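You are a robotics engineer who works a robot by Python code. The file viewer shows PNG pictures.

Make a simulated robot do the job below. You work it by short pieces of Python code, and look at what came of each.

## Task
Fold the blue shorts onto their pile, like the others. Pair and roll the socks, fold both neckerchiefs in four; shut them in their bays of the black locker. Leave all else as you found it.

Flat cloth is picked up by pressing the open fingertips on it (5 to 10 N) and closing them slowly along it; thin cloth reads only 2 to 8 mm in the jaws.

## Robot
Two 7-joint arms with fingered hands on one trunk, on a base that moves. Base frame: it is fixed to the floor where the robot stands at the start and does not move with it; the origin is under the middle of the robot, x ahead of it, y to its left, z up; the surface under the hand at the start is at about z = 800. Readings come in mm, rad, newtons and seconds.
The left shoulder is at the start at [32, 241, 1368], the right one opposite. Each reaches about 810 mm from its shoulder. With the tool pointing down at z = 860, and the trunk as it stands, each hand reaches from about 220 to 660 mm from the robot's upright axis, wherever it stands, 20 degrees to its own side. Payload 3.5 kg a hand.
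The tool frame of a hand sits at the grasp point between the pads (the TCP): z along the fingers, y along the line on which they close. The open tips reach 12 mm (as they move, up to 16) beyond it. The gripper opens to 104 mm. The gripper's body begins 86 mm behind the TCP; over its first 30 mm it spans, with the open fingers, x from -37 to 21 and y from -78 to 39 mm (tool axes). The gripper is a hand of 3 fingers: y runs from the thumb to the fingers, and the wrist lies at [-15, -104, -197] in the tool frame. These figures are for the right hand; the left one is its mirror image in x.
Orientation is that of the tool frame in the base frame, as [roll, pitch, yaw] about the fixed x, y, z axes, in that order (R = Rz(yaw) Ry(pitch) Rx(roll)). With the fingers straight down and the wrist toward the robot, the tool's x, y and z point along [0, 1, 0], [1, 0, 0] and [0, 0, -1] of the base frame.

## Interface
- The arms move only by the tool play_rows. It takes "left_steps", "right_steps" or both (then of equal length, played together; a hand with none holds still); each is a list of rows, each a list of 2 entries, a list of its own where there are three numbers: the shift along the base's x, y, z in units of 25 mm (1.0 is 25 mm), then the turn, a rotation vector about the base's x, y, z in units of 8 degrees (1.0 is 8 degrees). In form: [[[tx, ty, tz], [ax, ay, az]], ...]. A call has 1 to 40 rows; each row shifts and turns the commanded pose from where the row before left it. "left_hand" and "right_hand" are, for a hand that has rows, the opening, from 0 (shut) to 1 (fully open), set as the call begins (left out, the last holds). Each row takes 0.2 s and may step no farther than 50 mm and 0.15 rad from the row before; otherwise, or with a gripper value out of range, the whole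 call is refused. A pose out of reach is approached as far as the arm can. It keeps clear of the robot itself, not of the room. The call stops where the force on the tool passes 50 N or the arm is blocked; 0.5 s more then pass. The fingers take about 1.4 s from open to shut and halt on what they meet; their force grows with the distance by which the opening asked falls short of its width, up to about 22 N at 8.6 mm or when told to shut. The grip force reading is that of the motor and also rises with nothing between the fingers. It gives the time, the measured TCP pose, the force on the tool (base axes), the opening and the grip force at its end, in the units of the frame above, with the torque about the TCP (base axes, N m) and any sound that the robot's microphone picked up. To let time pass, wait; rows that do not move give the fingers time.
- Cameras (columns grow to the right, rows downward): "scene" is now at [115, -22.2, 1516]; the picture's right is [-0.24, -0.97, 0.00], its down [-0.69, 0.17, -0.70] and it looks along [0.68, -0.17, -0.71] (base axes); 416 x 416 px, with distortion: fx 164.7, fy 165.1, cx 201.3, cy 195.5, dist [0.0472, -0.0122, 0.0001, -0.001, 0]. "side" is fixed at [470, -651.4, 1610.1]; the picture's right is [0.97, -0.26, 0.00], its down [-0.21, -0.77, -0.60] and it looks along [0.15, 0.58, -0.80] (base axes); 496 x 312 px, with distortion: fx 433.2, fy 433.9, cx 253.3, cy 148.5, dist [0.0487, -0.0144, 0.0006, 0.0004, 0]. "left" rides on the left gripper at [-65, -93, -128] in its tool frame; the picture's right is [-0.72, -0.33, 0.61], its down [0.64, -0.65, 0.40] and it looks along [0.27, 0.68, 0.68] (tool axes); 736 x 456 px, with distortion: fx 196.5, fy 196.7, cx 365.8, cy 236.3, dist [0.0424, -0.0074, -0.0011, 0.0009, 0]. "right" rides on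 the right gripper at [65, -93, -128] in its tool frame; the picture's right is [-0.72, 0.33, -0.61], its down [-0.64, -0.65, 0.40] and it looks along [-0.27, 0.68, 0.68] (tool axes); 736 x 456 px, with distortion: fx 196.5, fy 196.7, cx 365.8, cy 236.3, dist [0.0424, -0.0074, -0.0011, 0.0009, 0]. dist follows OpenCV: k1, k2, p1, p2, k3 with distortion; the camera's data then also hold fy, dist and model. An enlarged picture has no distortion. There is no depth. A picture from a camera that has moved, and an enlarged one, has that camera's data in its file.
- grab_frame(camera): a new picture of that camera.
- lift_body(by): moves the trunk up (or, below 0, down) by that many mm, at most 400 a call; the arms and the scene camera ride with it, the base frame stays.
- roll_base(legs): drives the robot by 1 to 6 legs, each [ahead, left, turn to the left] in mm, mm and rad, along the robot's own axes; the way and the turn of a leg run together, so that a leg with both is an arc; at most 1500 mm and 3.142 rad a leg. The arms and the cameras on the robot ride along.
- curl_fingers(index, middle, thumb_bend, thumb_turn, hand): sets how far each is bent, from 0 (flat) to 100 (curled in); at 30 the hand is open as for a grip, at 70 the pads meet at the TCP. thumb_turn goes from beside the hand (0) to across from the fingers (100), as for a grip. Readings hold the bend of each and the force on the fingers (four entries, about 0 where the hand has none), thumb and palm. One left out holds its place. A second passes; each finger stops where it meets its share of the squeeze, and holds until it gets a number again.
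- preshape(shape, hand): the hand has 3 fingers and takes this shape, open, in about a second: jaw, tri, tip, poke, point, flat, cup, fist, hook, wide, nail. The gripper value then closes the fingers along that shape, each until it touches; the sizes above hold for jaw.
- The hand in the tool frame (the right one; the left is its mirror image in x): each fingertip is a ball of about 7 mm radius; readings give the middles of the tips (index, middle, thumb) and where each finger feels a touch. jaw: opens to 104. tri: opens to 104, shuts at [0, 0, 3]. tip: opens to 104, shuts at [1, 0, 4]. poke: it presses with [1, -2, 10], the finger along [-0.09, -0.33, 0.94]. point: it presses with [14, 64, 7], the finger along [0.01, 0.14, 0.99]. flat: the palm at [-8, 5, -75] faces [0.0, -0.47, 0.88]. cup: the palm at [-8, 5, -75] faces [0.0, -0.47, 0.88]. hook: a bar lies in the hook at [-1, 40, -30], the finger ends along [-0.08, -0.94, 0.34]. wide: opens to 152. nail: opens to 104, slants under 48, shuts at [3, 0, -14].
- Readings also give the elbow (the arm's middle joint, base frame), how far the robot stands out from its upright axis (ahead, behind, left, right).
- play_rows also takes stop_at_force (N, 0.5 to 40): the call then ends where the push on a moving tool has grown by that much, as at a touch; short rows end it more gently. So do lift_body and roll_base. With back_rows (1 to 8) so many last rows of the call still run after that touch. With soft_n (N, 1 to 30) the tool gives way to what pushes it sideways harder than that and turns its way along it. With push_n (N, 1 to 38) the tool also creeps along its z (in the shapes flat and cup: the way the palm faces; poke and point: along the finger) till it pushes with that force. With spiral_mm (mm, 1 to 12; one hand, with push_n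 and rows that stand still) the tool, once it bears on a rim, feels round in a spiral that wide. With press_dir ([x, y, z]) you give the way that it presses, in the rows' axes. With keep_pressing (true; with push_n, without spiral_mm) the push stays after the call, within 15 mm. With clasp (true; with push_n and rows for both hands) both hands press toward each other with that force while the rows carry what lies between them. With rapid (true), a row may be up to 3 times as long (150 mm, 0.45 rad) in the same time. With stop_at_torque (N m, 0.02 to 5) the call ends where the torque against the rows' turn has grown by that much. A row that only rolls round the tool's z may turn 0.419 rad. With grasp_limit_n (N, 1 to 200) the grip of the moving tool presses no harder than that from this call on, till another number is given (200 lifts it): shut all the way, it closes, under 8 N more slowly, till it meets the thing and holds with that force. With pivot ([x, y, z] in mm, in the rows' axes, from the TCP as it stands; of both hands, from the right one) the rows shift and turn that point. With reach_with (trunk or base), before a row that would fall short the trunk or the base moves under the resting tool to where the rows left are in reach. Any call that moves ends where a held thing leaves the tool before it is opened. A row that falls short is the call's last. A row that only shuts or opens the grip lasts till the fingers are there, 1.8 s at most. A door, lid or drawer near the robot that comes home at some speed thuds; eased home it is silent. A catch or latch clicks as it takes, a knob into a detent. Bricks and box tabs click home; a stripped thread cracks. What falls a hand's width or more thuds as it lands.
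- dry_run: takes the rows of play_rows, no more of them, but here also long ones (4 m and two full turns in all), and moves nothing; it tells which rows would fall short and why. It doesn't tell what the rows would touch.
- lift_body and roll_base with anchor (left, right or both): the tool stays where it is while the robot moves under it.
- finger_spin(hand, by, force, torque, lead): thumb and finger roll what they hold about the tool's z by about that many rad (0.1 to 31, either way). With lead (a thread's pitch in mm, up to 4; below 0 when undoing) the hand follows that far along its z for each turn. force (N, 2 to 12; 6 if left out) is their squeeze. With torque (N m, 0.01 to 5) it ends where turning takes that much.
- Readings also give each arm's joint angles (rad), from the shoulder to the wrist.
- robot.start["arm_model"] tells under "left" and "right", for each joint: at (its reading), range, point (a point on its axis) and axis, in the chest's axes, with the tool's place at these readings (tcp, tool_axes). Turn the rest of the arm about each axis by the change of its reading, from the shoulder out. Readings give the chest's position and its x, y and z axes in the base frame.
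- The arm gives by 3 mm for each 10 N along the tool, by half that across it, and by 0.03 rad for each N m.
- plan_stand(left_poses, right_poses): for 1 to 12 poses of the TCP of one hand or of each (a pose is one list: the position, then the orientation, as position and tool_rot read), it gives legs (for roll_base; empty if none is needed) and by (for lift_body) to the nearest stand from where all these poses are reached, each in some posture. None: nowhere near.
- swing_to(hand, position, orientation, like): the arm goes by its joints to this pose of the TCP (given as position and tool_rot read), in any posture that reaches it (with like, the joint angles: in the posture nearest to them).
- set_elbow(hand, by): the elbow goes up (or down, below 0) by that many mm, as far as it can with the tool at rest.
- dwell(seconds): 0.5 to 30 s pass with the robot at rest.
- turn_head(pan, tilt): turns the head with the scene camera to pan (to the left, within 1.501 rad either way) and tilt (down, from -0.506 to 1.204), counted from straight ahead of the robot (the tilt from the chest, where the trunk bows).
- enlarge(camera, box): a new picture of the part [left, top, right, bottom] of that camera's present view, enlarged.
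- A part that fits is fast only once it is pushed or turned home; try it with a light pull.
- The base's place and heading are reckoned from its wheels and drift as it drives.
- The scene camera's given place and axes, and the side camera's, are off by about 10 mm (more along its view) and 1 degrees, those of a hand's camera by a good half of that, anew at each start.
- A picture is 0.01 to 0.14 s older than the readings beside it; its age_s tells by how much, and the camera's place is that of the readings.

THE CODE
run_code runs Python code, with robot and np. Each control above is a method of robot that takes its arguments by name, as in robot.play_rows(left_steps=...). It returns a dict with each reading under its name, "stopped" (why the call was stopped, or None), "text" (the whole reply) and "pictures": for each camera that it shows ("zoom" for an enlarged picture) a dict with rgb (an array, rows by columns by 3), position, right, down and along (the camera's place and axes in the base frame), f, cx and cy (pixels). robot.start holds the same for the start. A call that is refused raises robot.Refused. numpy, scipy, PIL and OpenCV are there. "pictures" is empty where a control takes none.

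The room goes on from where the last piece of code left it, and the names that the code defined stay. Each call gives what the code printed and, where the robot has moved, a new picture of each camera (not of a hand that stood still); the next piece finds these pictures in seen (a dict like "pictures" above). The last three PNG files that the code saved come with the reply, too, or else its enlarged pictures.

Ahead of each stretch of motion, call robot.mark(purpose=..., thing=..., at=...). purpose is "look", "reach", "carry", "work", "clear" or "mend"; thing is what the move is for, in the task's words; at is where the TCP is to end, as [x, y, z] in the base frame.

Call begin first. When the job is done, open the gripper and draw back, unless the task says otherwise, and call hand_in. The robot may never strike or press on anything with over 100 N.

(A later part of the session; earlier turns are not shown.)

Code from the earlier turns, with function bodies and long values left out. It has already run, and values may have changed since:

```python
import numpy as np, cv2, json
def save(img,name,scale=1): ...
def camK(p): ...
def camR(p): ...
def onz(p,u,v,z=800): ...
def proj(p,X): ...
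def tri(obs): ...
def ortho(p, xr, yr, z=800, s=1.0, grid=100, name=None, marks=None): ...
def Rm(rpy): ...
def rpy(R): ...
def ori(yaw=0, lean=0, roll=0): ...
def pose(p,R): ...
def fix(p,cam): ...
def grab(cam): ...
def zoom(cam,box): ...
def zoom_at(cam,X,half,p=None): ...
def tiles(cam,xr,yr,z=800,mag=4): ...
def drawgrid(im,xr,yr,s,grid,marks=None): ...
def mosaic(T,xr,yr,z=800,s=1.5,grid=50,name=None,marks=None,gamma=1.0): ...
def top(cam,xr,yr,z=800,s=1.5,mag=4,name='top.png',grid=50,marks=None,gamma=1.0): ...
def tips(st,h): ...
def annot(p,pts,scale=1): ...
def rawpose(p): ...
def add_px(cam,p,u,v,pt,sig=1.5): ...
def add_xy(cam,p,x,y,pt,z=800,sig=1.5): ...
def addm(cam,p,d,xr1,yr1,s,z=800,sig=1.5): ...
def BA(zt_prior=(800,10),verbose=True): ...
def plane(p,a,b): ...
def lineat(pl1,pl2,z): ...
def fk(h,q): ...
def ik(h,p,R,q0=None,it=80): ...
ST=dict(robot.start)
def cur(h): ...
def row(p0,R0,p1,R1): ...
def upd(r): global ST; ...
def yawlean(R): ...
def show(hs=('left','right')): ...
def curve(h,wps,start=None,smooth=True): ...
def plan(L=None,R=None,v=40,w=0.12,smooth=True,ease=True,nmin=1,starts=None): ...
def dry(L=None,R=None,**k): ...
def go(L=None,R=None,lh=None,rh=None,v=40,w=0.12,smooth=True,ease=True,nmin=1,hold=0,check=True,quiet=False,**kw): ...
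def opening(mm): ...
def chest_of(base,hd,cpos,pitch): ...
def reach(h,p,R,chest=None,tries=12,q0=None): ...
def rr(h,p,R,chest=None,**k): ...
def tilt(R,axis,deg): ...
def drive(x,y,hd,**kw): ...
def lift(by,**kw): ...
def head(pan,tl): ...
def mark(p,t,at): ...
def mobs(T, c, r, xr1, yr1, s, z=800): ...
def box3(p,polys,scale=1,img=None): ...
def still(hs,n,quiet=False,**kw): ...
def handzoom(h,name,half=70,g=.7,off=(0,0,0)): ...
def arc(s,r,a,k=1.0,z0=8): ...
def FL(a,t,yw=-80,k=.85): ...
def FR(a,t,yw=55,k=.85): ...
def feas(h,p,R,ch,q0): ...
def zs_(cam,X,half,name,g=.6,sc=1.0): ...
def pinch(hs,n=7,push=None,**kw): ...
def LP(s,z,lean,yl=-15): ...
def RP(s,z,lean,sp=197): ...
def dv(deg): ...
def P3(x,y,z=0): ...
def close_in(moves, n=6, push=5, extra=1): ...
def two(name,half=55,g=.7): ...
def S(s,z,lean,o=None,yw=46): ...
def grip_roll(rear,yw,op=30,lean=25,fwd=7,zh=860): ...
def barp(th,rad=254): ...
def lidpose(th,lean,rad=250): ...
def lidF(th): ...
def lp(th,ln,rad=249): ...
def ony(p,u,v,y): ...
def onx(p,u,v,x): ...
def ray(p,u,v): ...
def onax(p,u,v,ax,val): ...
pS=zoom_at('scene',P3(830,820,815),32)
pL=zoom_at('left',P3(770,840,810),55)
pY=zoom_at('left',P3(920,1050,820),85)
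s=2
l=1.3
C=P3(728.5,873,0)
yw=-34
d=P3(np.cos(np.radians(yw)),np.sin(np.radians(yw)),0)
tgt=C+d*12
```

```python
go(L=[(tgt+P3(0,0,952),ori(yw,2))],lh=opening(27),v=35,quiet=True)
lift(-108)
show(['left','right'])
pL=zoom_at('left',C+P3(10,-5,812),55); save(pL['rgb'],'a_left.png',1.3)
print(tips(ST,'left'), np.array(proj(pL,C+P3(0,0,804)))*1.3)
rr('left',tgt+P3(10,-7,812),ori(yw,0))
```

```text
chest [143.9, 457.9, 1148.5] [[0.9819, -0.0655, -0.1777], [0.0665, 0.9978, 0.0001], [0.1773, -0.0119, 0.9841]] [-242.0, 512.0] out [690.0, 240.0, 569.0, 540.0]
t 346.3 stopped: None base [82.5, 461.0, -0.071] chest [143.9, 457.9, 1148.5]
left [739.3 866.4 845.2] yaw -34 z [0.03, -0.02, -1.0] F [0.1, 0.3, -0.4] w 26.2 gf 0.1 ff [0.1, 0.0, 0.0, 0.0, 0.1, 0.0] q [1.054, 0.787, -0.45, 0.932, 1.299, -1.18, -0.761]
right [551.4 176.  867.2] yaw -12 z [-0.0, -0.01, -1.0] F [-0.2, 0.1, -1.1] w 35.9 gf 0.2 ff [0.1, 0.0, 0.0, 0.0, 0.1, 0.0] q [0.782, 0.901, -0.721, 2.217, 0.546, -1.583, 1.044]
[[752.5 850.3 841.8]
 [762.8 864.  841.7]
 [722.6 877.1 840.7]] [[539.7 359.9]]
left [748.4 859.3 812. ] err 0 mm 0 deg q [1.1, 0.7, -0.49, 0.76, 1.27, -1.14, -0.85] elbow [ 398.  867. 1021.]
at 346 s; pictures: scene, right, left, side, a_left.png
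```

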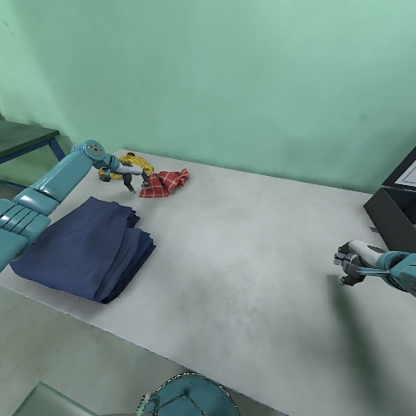

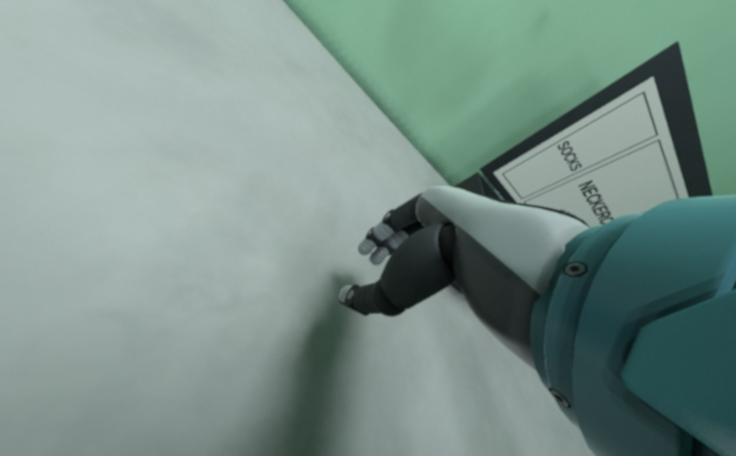

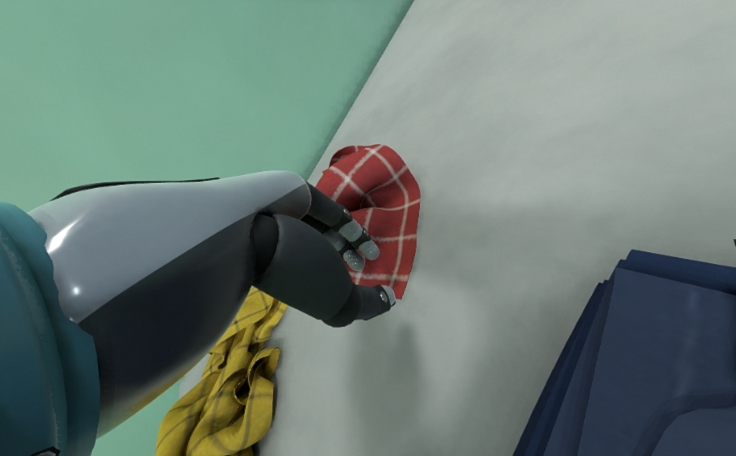

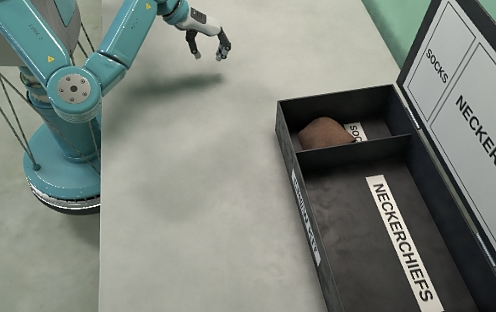

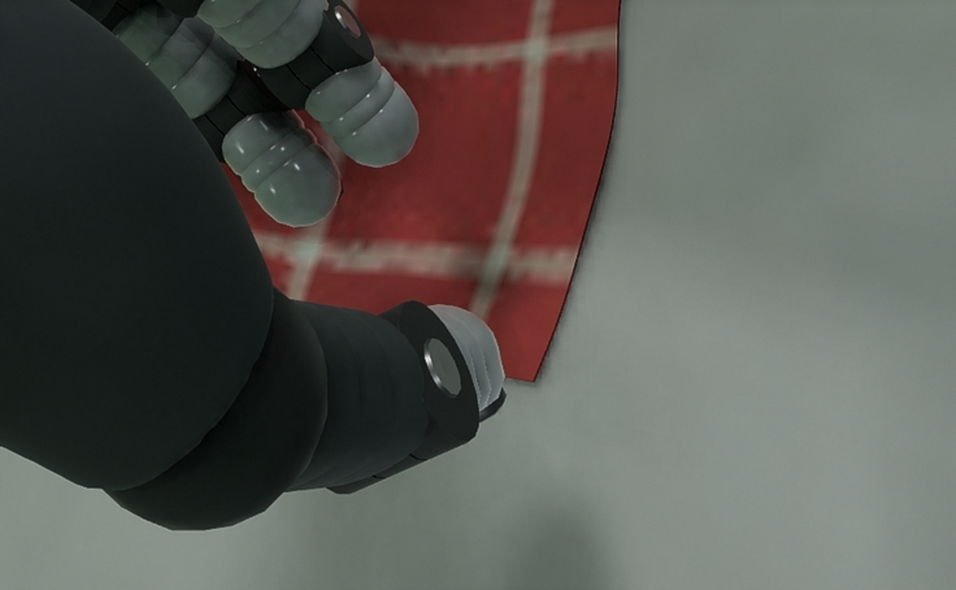

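```python
C=onz(pL,535/1.3,381/1.3,804); print(C); C[2]=0
tgt=C+d*11.5
go(L=[(tgt+P3(0,0,822),ori(yw,2))],v=15,quiet=True,ease=False)
go(L=[(tgt+P3(0,0,808),ori(yw,2))],v=5,stop_at_force=3)
print(tips(ST,'left'),ST['left_finger forces'])
pL=zoom_at('left',C+P3(10,-5,812),55); save(pL['rgb'],'a_left0.png',1.3)
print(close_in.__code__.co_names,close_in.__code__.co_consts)
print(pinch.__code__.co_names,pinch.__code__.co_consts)
```

```text
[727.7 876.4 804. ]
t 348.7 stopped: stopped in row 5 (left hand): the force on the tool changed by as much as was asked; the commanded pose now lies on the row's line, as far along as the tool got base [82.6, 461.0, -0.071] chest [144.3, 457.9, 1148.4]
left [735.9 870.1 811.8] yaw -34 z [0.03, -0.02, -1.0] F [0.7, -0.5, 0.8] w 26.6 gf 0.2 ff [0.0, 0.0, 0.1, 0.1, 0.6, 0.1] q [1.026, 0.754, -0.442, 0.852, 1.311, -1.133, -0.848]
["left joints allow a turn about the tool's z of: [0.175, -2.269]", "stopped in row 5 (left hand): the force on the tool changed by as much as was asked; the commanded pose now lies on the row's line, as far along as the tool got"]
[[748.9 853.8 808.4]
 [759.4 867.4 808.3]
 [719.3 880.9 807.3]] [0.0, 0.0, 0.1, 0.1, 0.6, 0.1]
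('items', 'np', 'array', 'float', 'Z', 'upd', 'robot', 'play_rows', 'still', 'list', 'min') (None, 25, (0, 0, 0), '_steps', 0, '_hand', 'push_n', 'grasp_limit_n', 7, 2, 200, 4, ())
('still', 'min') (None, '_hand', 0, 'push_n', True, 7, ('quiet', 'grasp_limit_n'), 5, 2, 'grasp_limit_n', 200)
at 349 s; pictures: scene, left, side, a_left0.png
```

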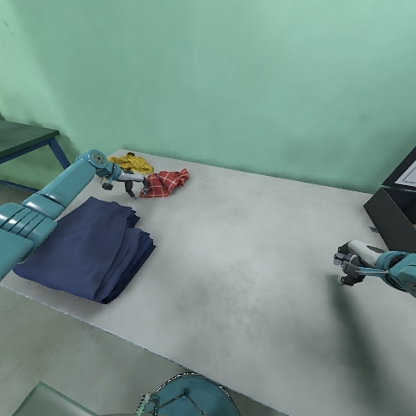

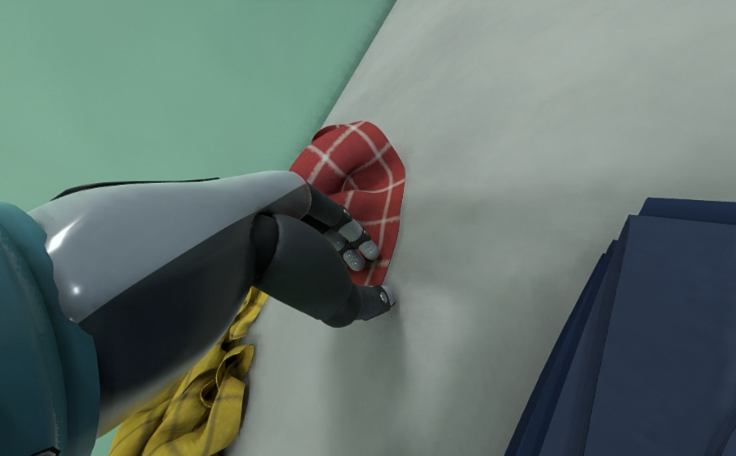

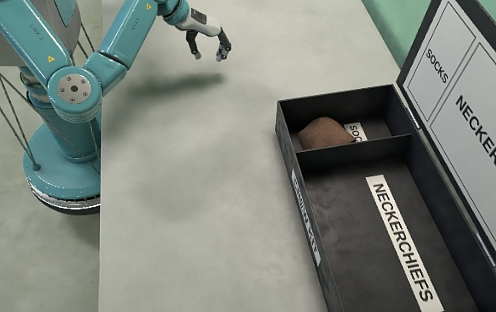

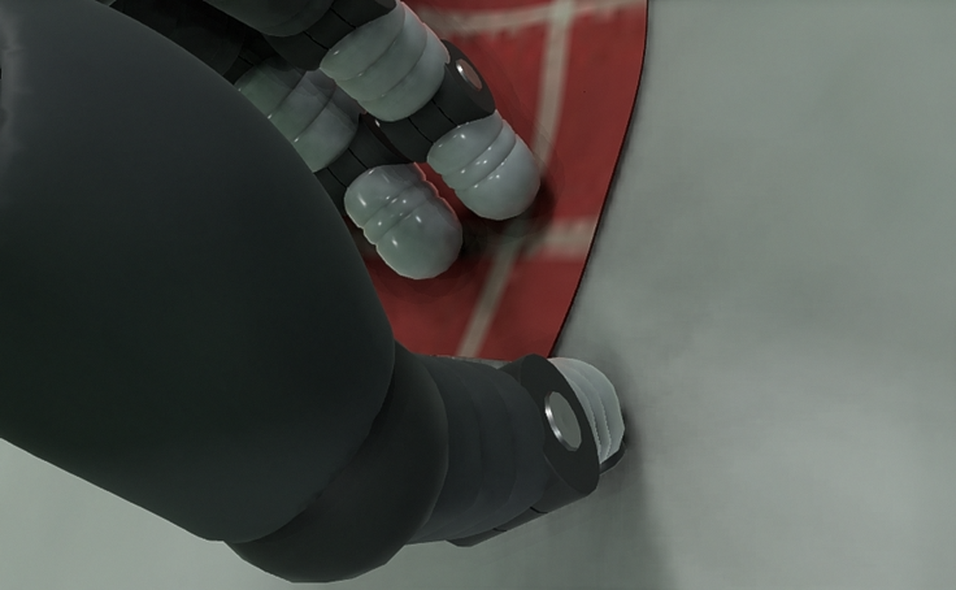

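```python
mark('work','red neckerchief (pinch a corner)',[742,866,812])
close_in({'left':d*7},n=6,push=5)
pL=zoom_at('left',cur('left')[0],45); save(pL['rgb'],'a_left0.png',1.3)
mark('carry','red neckerchief',[742,850,865])
go(L=[(P3(742,858,865),ori(yw,2))],v=18)
pL=zoom_at('left',cur('left')[0]-P3(0,0,15),60); save(pL['rgb'],'a_left.png',1.3)
zs_('scene',cur('left')[0]-P3(0,0,15),18,'a_scene.png',0.8,2)
```

```text
t 351.3 stopped: None base [82.6, 461.0, -0.071] chest [143.9, 457.8, 1148.4]
left [743.  866.1 812.7] yaw -34 z [0.03, -0.02, -1.0] F [-1.2, -0.3, 3.8] w 0.3 gf 22.0 ff [0.0, 0.0, 0.0, 0.0, 0.0, 0.0] q [1.054, 0.731, -0.45, 0.812, 1.3, -1.127, -0.862]
["left joints allow a turn about the tool's z of: [0.175, -2.269]"]
t 352.8 stopped: None base [82.6, 461.0, -0.071] chest [144.4, 457.9, 1148.4]
left [741.3 857.1 861.5] yaw -34 z [0.03, -0.02, -1.0] F [0.5, 0.1, 0.2] w 0.3 gf 21.7 ff [0.0, 0.0, 0.0, 0.0, 0.0, 0.1] q [1.075, 0.784, -0.45, 0.974, 1.271, -1.21, -0.707]
["left joints allow a turn about the tool's z of: [0.349, -2.443]"]
at 354 s; pictures: scene, left, side, a_left0.png, a_left.png, a_scene.png
```

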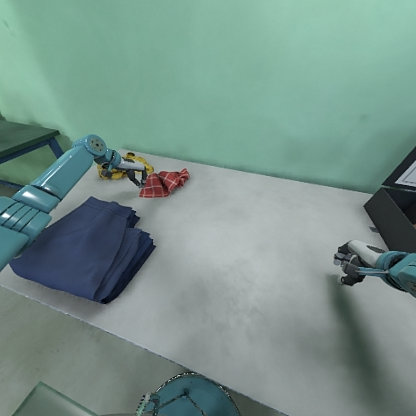

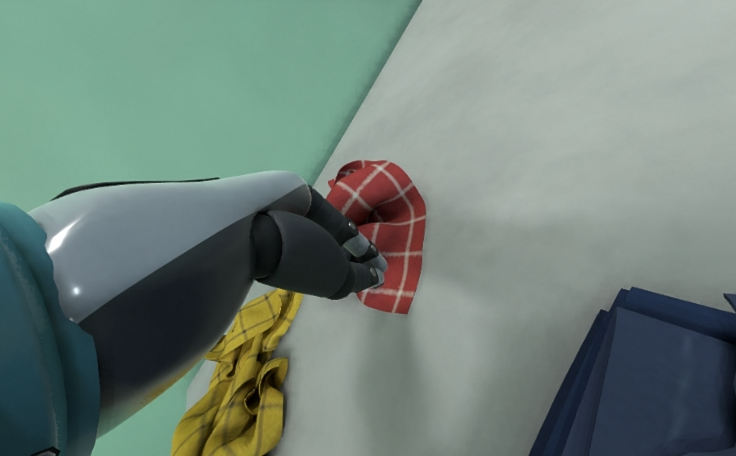

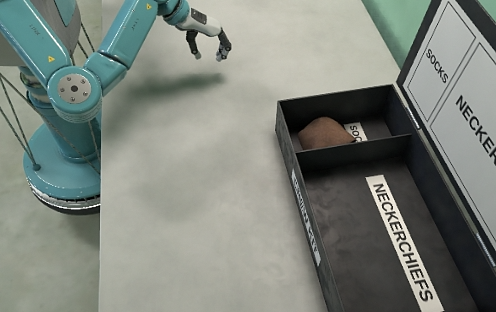

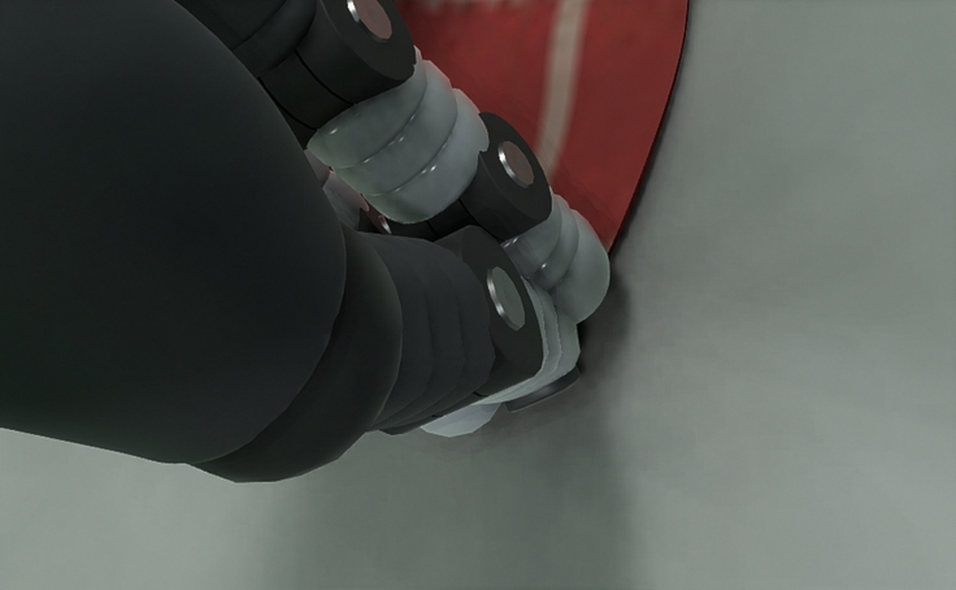

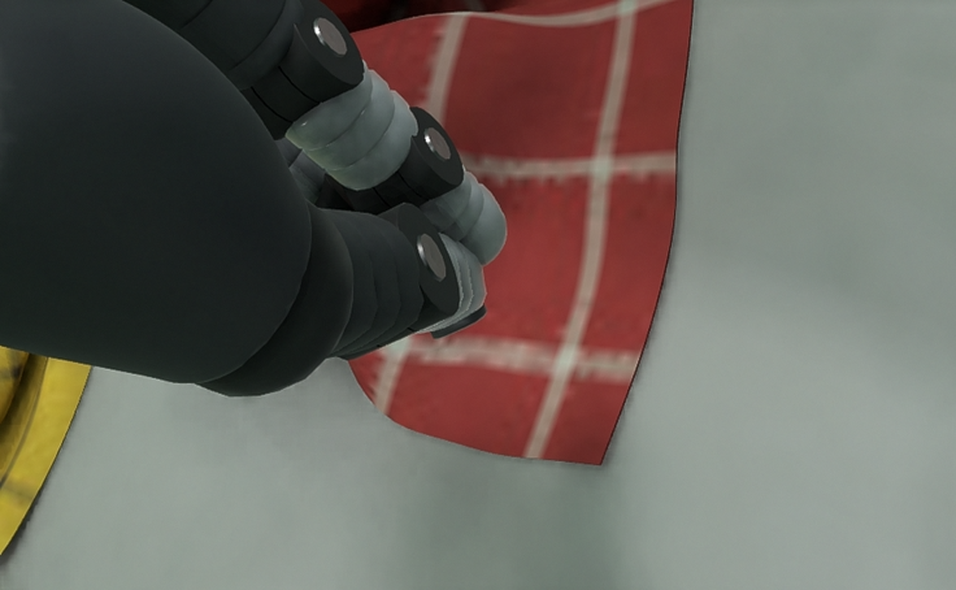

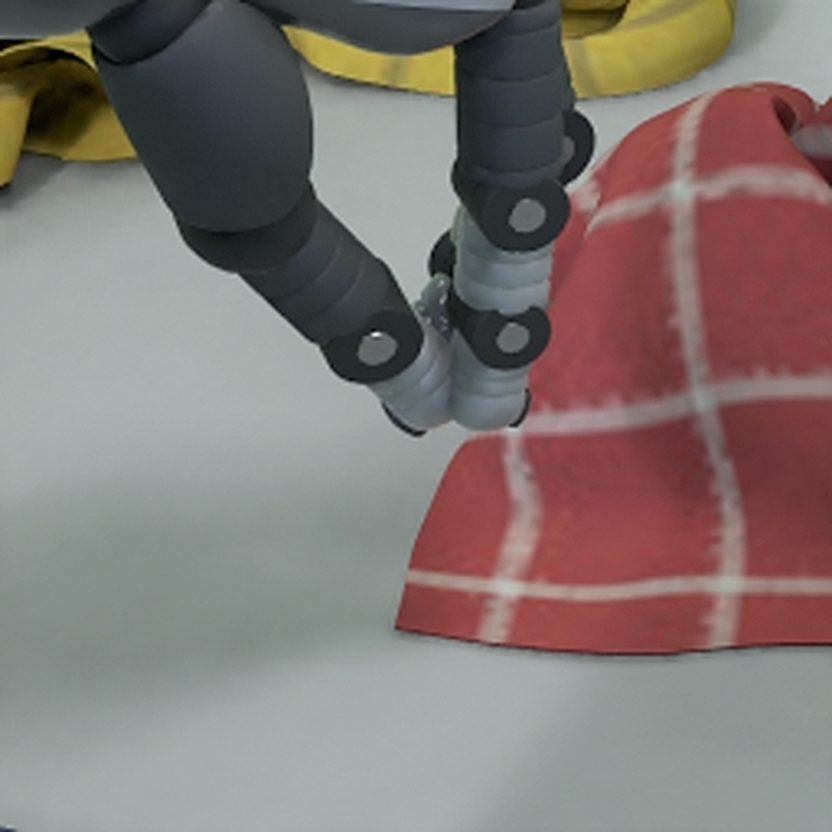

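```python
C=onz(pL,601/1.3,464/1.3,803); print(C); C[2]=0
tgt=C+d*25
mark('mend','red neckerchief (pinch the corner again)',[tgt[0],tgt[1],812])
go(L=[(tgt+P3(0,0,822),ori(yw,0.5))],lh=opening(31),v=15,quiet=True,ease=False)
go(L=[(tgt+P3(0,0,806),ori(yw,0.5))],v=5,stop_at_force=5,quiet=True)
still(['left'],4,push_n=7)
print(tips(ST,'left'),ST['left_finger forces'])
pL=zoom_at('left',C+P3(20,-10,812),50); save(pL['rgb'],'a_left0.png',1.3)
```

```text
[732.7 875.  803. ]
t 357.7 stopped: None base [82.6, 461.0, -0.071] chest [143.7, 457.6, 1148.4]
left [754.4 861.4 811.1] yaw -34 z [0.01, -0.0, -1.0] F [-1.0, 1.5, 6.6] w 30.4 gf 1.9 ff [0.0, 0.0, 0.0, 0.0, 2.4, 0.0] q [1.141, 0.668, -0.464, 0.672, 1.257, -1.138, -0.909]
["left joints allow a turn about the tool's z of: [0.0, -2.094]"]
[[765.6 846.3 808.5]
 [777.2 859.9 808.5]
 [737.5 872.9 809.1]] [0.0, 0.0, 0.0, 0.0, 2.4, 0.0]
at 358 s; pictures: scene, left, side, a_left0.png
```

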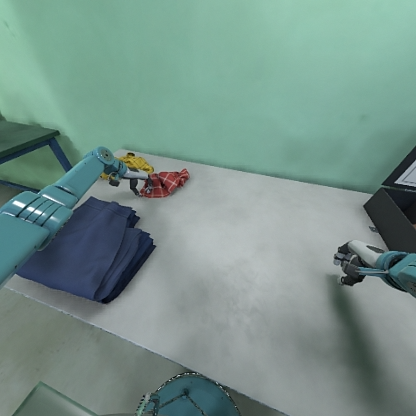

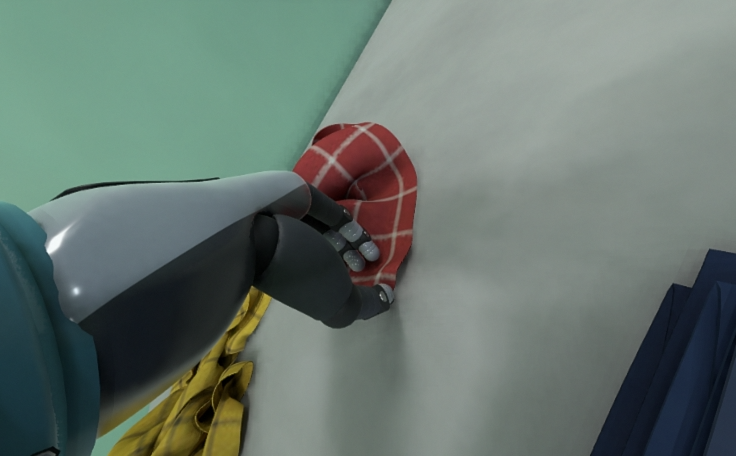

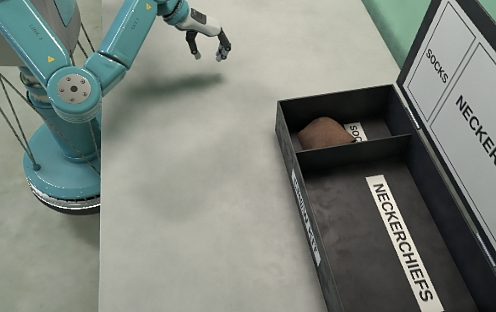

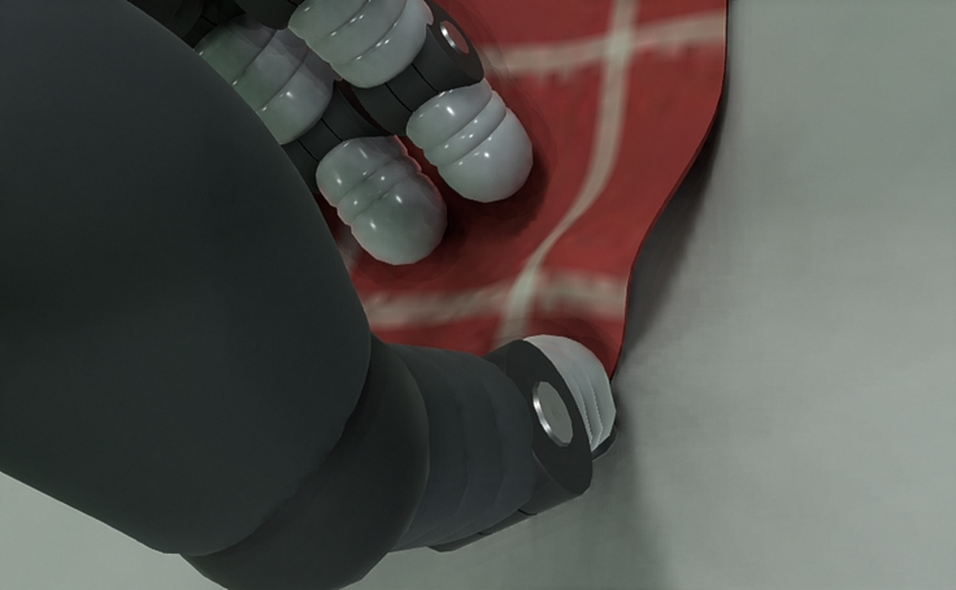

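```python
still(['left'],6,left_hand=0.0,push_n=7,grasp_limit_n=7)
print(tips(ST,'left'),ST['left_finger forces'])
pL=zoom_at('left',C+P3(20,-10,812),50); save(pL['rgb'],'a_left0.png',1.3)
zs_('scene',cur('left')[0],14,'a_scene.png',0.8,2)
```

```text
t 359.9 stopped: None base [82.6, 461.0, -0.071] chest [143.9, 457.6, 1148.4]
left [756.3 861.6 810.9] yaw -34 z [0.02, -0.01, -1.0] F [2.0, -0.2, 6.4] w 10.7 gf 7.5 ff [0.0, 0.1, 0.0, 0.0, 0.0, 0.0] q [1.141, 0.665, -0.463, 0.667, 1.26, -1.133, -0.918]
["left joints allow a turn about the tool's z of: [0.0, -2.094]"]
[[758.2 853.1 807.6]
 [769.5 865.9 808.7]
 [749.3 865.5 809.7]] [0.0, 0.1, 0.0, 0.0, 0.0, 0.0]
at 360 s; pictures: scene, left, side, a_left0.png, a_scene.png
```

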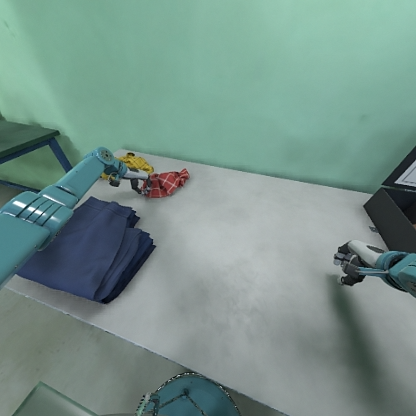

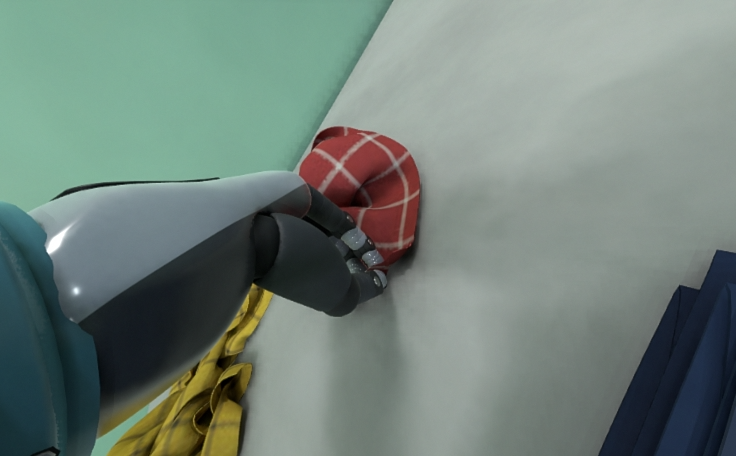

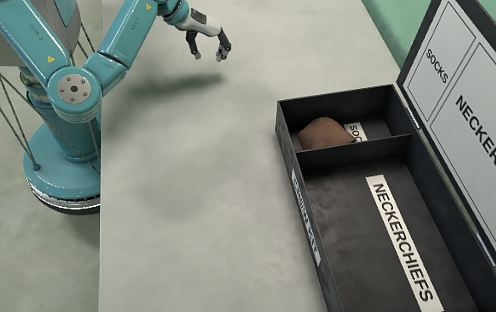

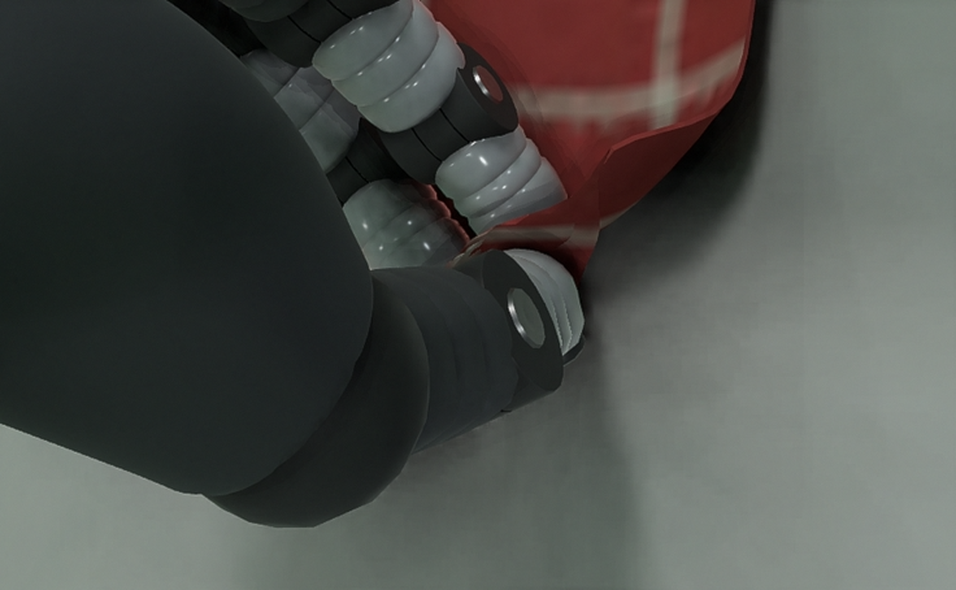

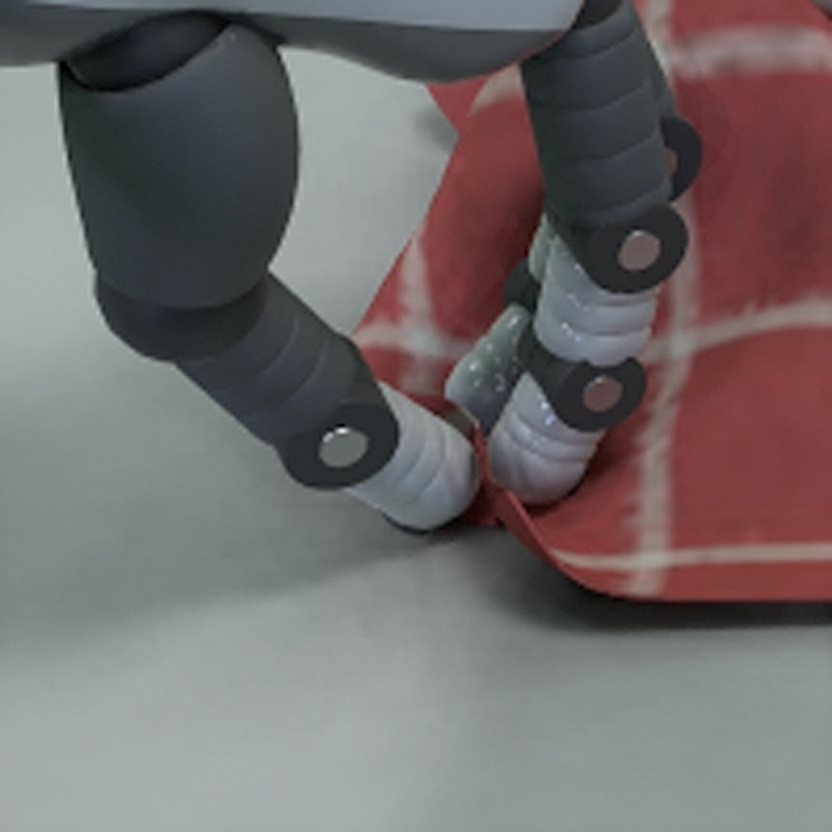

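```python
still(['left'],2,left_hand=0.0,grasp_limit_n=200)
print(ori(0,0,50).round(2))
def Rz_y(zv,yv):
    z=np.array(zv,float); z/=np.linalg.norm(z); y=np.array(yv,float); y-=z*(y@z); y/=np.linalg.norm(y); return np.stack([np.cross(y,z),y,z],1)
mark('carry','red neckerchief',[600,470,1330])
go(L=[(P3(757,850,870),ori(yw,2))],v=20,quiet=True,ease=False)
pL=zoom_at('left',cur('left')[0]-P3(0,0,15),60); save(pL['rgb'],'a_left.png',1.3)
path=[(P3(770,760,1010),ori(-34,8)),(P3(720,600,1180),Rz_y((0.3,-0.55,-0.8),(1,-0.3,0))),(P3(600,470,1330),Rz_y((0.3,-0.8,-0.5),(1,0,0)))]
for p,R in path: rr('left',p,R)
dry(path,None)
```

```text
t 360.4 stopped: None base [82.5, 461.0, -0.071] chest [143.7, 457.5, 1148.4]
left [755.8 860.  810.4] yaw -34 z [0.01, -0.01, -1.0] F [-1.0, -1.5, 6.4] w 6.6 gf 21.8 ff [0.3, 0.0, 0.0, 0.0, 0.0, 0.0] q [1.141, 0.667, -0.463, 0.667, 1.262, -1.134, -0.916]
["left joints allow a turn about the tool's z of: [0.0, -2.094]"]
[[ 0.   1.   0. ]
 [ 0.6  0.   0.8]
 [ 0.8  0.  -0.6]]
left [ 770.  760. 1010.] err 0 mm 0 deg q [1.31, 0.7, -0.48, 1.18, 1.17, -1.37, -0.38] elbow [ 420.  864. 1066.]
left [ 720.  600. 1180.] err 0 mm 0 deg q [1.35, 0.6, -0.41, 1.75, 0.95, -1.37, 0.76] elbow [ 436.  840. 1070.]
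left [ 600.  470. 1330.] err 0 mm 0 deg q [1.75, 0.34, -0.54, 1.94, 0.86, -1.72, 1.74] elbow [ 475.  764. 1168.]
18 rows: every row is in reach
at 362 s; pictures: scene, left, side, a_left.png
```

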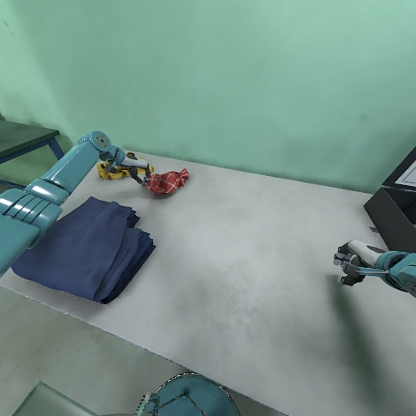

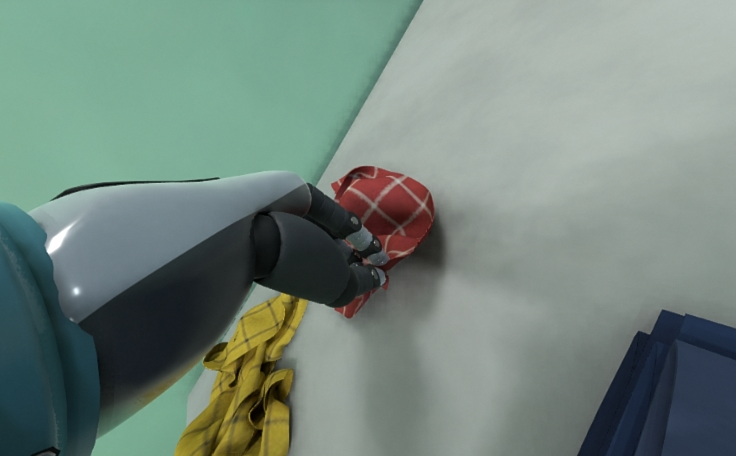

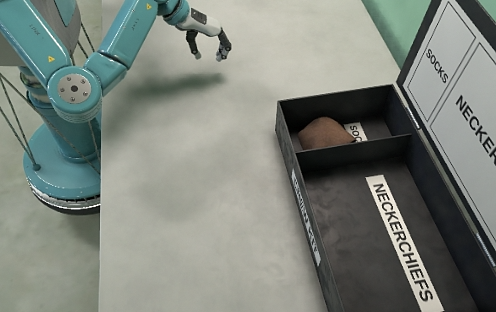

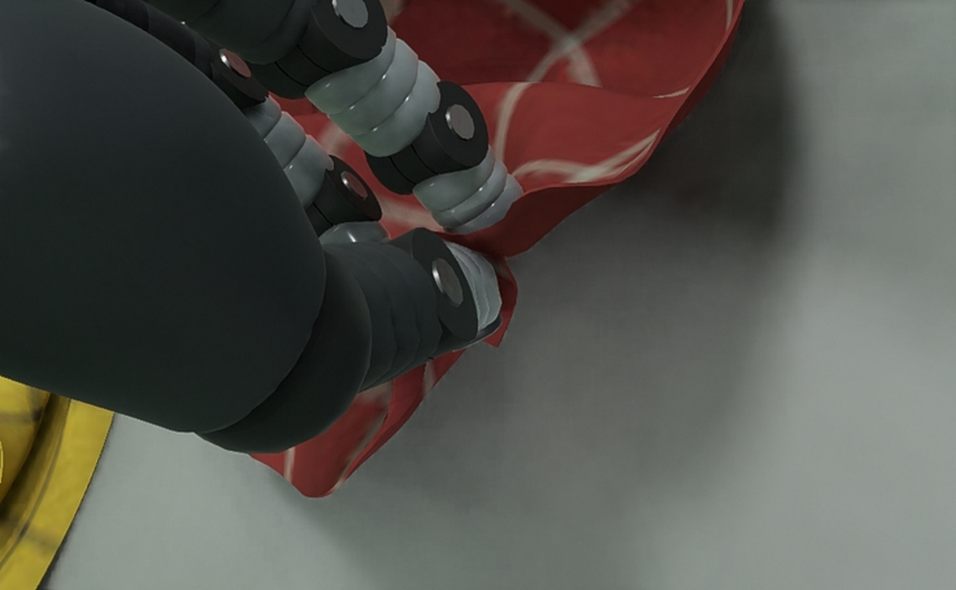

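```python
RR=Rz_y((0.3,0.8,-0.5),(1,0,0))
pathR=[(P3(555,190,900),ori(-5,5)),(P3(560,210,940),Rz_y((0.25,0.5,-0.8),(1,0,0))),(P3(565,240,980),RR)]
go(L=path,R=pathR,rh=opening(40),v=38,w=.12,hold=4)
head(0.05,0.42)
p=grab('scene'); save(p['rgb'],'a_scene.png',2)
```

```text
t 367.4 stopped: None base [82.6, 461.0, -0.071] chest [144.2, 457.9, 1149.0]
left [ 598.3  471.5 1328.7] yaw 15 z [0.3, -0.81, -0.51] F [0.6, -0.3, 0.5] w 0.0 gf 22.4 ff [0.1, 0.0, 0.0, 0.1, 0.1, 0.1] q [1.705, 0.283, -0.471, 1.955, 0.808, -1.778, 1.686]
right [564.5 241.1 981. ] yaw -15 z [0.3, 0.81, -0.51] F [-1.1, -0.5, -0.8] w 39.0 gf 0.0 ff [0.0, 0.1, 0.0, 0.0, 0.0, 0.1] q [0.272, 1.072, -0.22, 2.271, 0.911, -0.559, 1.306]
["left joints allow a turn about the tool's z of: [4.014, -2.094]", "right joints allow a turn about the tool's z of: [2.094, -0.349]"]
at 369 s; pictures: scene, right, left, side, a_scene.png
```

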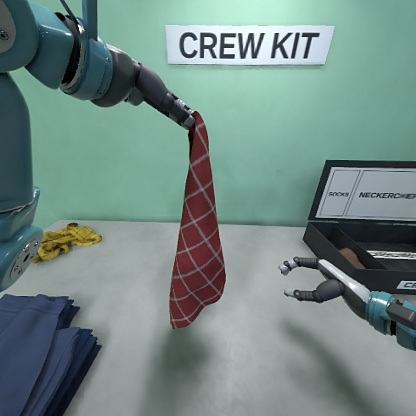

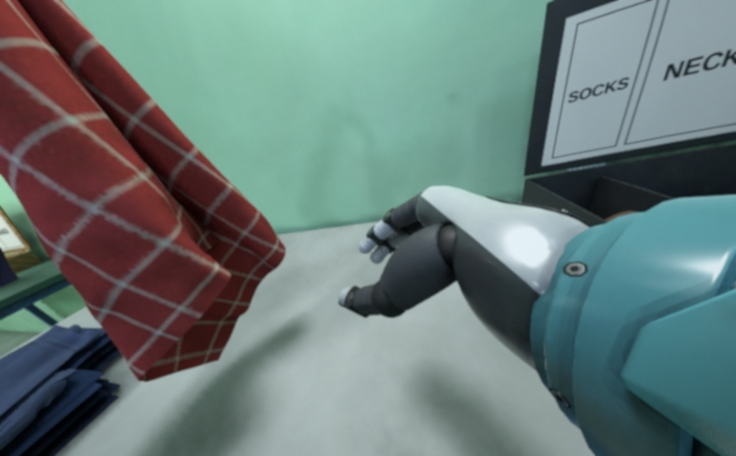

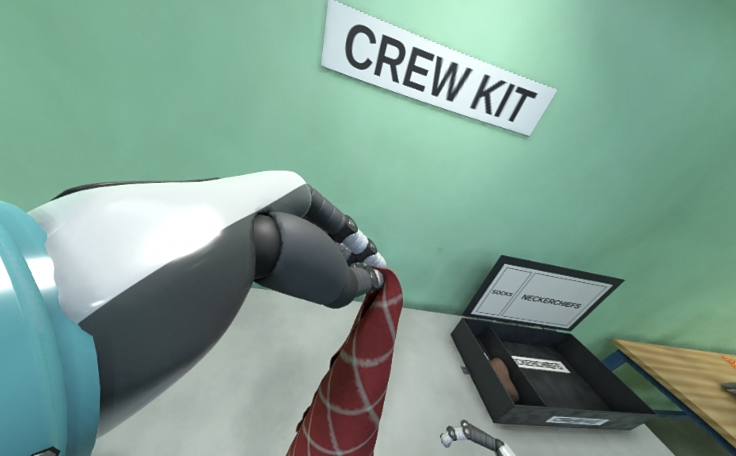

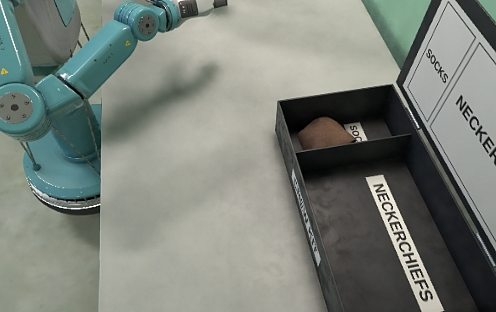

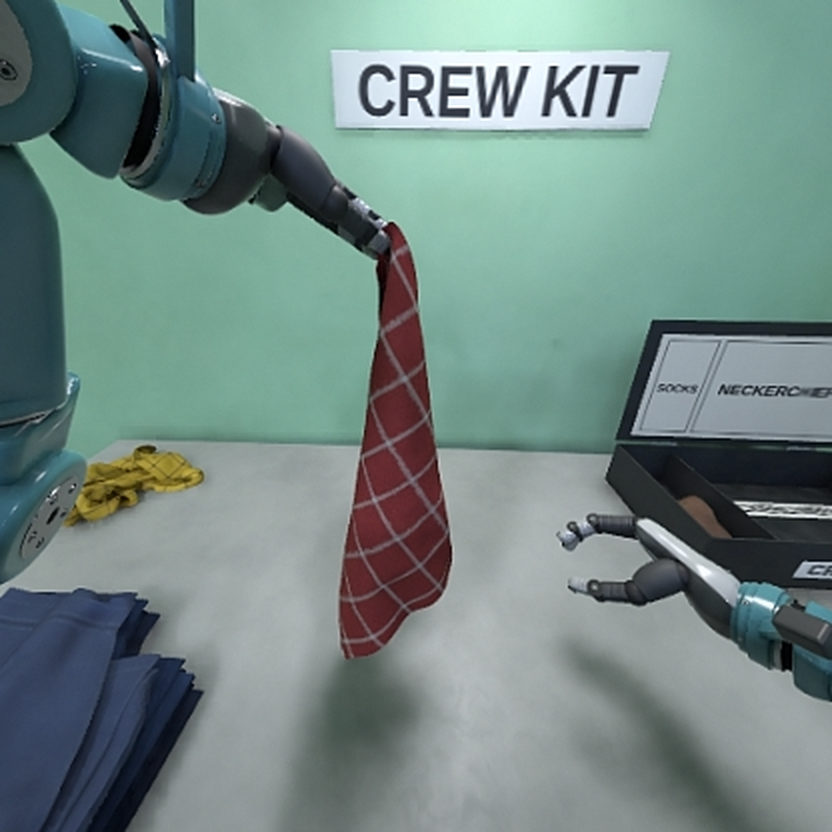

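```python
pS=zoom('scene',[135,220,255,340]); save(pS['rgb'],'a_scene.png',2)
pR=zoom('right',[0,140,404,390]); save(pR['rgb'],'a_right.png',1.5)
pL=zoom('left',[200,250,532,456]); save(pL['rgb'],'a_left.png',1.3)
```

```text
at 373 s; pictures: a_scene.png, a_right.png, a_left.png
```

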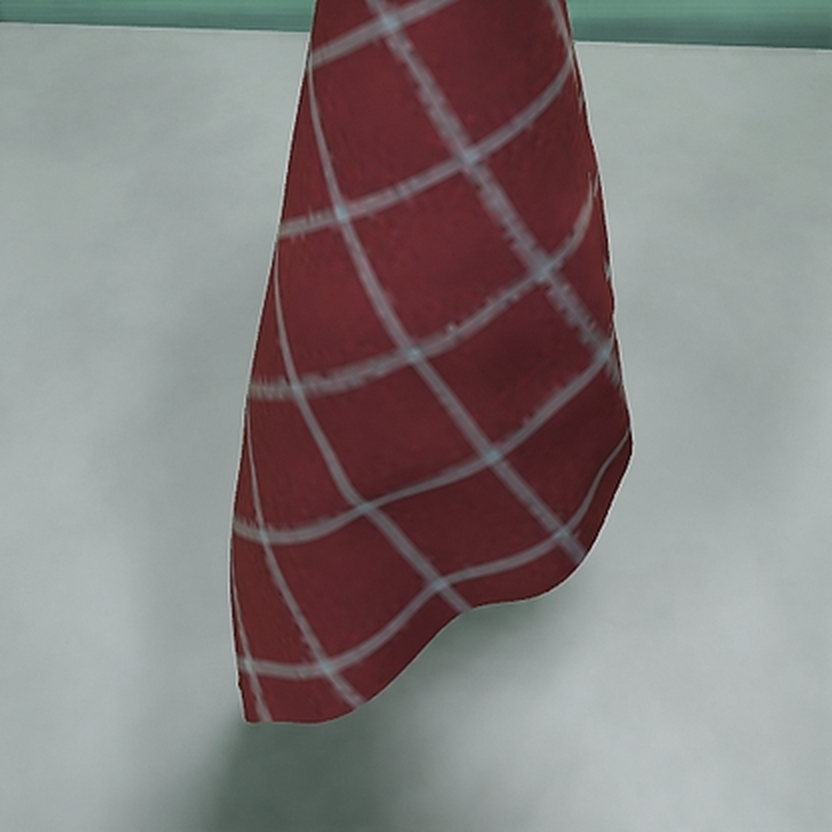

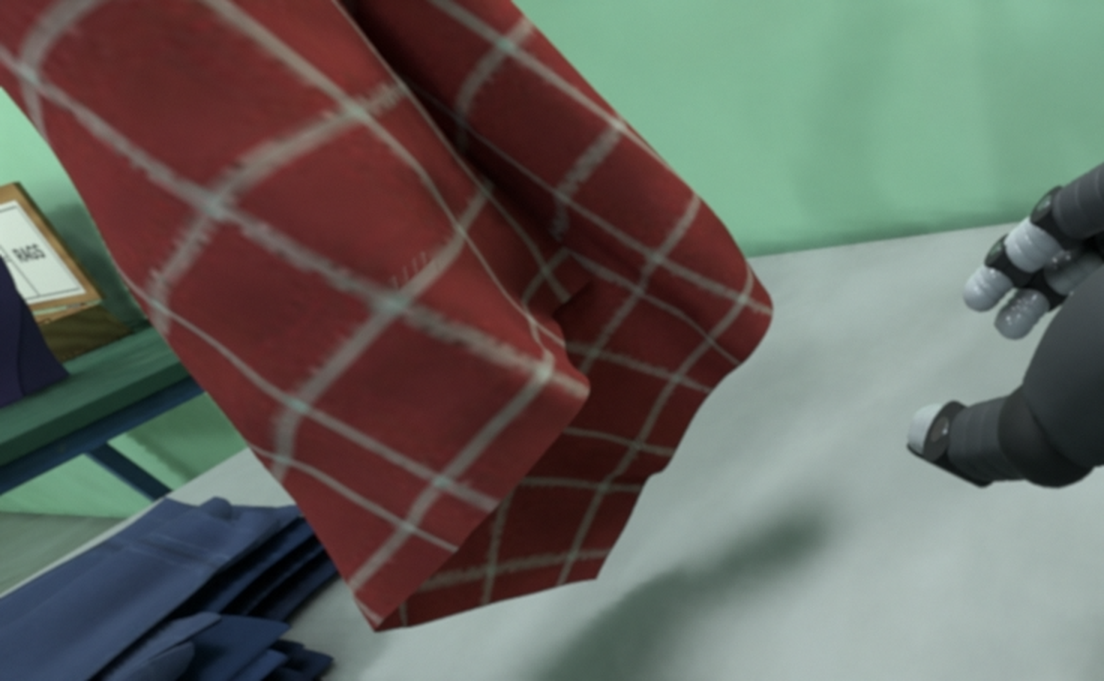

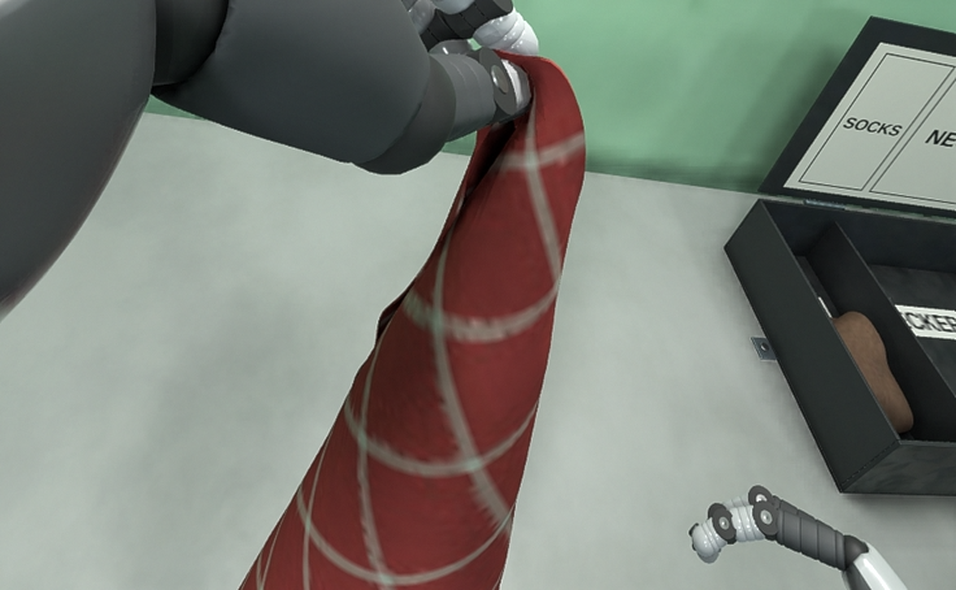

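```python
s=2;l=1.5
A=cur('left')[0]
for n,a,b in (('lobe bottom',(250,720),(377,630)),('x1',(562,534),(438,483)),('x2',(491,456),(297,406)),('x3',(440,584),(410,526)),('x4',(607,357),(395,305)),('x5',(540,273),(215,208)),('bend',(632,440),(590,390))):
    X,e=tri([(pS,a[0]/s,a[1]/s),(pR,b[0]/l,b[1]/l)]); print(n,X,e,np.linalg.norm(X-A).round())
for n,b in (('B',(590,285)),('C',(597,577)),('farbend',(772,312)),('Bup',(565,250)),('Bin',(553,315))):
    o,w=ray(pR,b[0]/l,b[1]/l)
    print(n,[(np.round(o+w*t).tolist(),int(np.linalg.norm(o+w*t-A))) for t in (280,320,360,400,440)])
```

```text
lobe bottom [510.1 509.7 910.1] [1.8, 1.8] 429.0
x1 [517.2 411.2 986.1] [1.0, 1.0] 357.0
x2 [ 516.7  433.8 1022.2] [1.2, 1.2] 319.0
x3 [518.2 448.3 963.6] [1.8, 1.8] 374.0
x4 [ 534.   398.4 1041.6] [1.2, 1.2] 303.0
x5 [ 529.9  420.5 1079.2] [1.2, 1.2] 264.0
bend [551.8 383.5 986.8] [3.6, 3.6] 356.0
B [([595.0, 404.0, 1012.0], 323), ([619.0, 434.0, 1002.0], 329), ([643.0, 465.0, 992.0], 339), ([667.0, 495.0, 981.0], 354), ([691.0, 525.0, 971.0], 373)]
C [([525.0, 399.0, 924.0], 417), ([539.0, 428.0, 900.0], 434), ([554.0, 458.0, 877.0], 453), ([568.0, 487.0, 854.0], 475), ([582.0, 517.0, 831.0], 499)]
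farbend [([625.0, 354.0, 970.0], 378), ([653.0, 377.0, 954.0], 390), ([681.0, 399.0, 937.0], 406), ([710.0, 422.0, 921.0], 425), ([738.0, 445.0, 904.0], 447)]
Bup [([597.0, 408.0, 1029.0], 306), ([621.0, 438.0, 1021.0], 310), ([646.0, 469.0, 1012.0], 319), ([670.0, 499.0, 1004.0], 333), ([695.0, 530.0, 996.0], 350)]
Bin [([581.0, 413.0, 1008.0], 326), ([603.0, 445.0, 997.0], 332), ([625.0, 476.0, 986.0], 343), ([648.0, 507.0, 975.0], 358), ([670.0, 539.0, 964.0], 377)]
at 373 s; pictures: none, as the robot has not moved
```

```python
for n,b in (('e1',(380,325)),('e2',(405,293)),('e3',(376,345))):
    o,w=ray(pL,b[0]/1.3,b[1]/1.3)
    print(n,[(np.round(o+w*t).tolist(),int(np.linalg.norm(o+w*t-A))) for t in (380,440,480,520)])
pz=zoom('left',[300,310,370,354]); save(pz['rgb'],'a_left.png',1.3)
R0=cur('left')[1]
for a,p in ((45,P3(600,520,1330)),(70,P3(600,550,1330)),(90,P3(620,560,1330))):
    R=tilt(R0,(0,0,1),a); rr('left',p,R); print('  wrist',p+R@np.array([15,-104,-197]))
```

```text
e1 [([659.0, 462.0, 1096.0], 240), ([688.0, 453.0, 1044.0], 298), ([707.0, 447.0, 1009.0], 337), ([726.0, 441.0, 975.0], 377)]
e2 [([671.0, 449.0, 1106.0], 235), ([702.0, 439.0, 1055.0], 294), ([722.0, 432.0, 1021.0], 333), ([743.0, 425.0, 988.0], 373)]
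e3 [([651.0, 463.0, 1092.0], 242), ([678.0, 455.0, 1039.0], 300), ([696.0, 449.0, 1004.0], 340), ([715.0, 443.0, 969.0], 379)]
left [ 600.  520. 1330.] err 0 mm 0 deg q [2.48, 0.42, -1.43, 1.92, 1.07, -1.95, 2.63] elbow [ 397.  780. 1340.]
  wrist [ 388.5  507.  1400.2]
left [ 600.  550. 1330.] err 0 mm 0 deg q [2.81, 0.19, -1.87, 1.7, 1.41, -1.97, 2.92] elbow [ 337.  718. 1404.]
  wrist [ 413.8  448.8 1400.2]
left [ 620.  560. 1330.] err 0 mm 0 deg q [2.86, -0.1, -2.2, 1.33, 1.65, -1.98, 2.93] elbow [ 324.  633. 1404.]
  wrist [ 479.6  401.2 1400.2]
at 373 s; pictures: a_left.png
```

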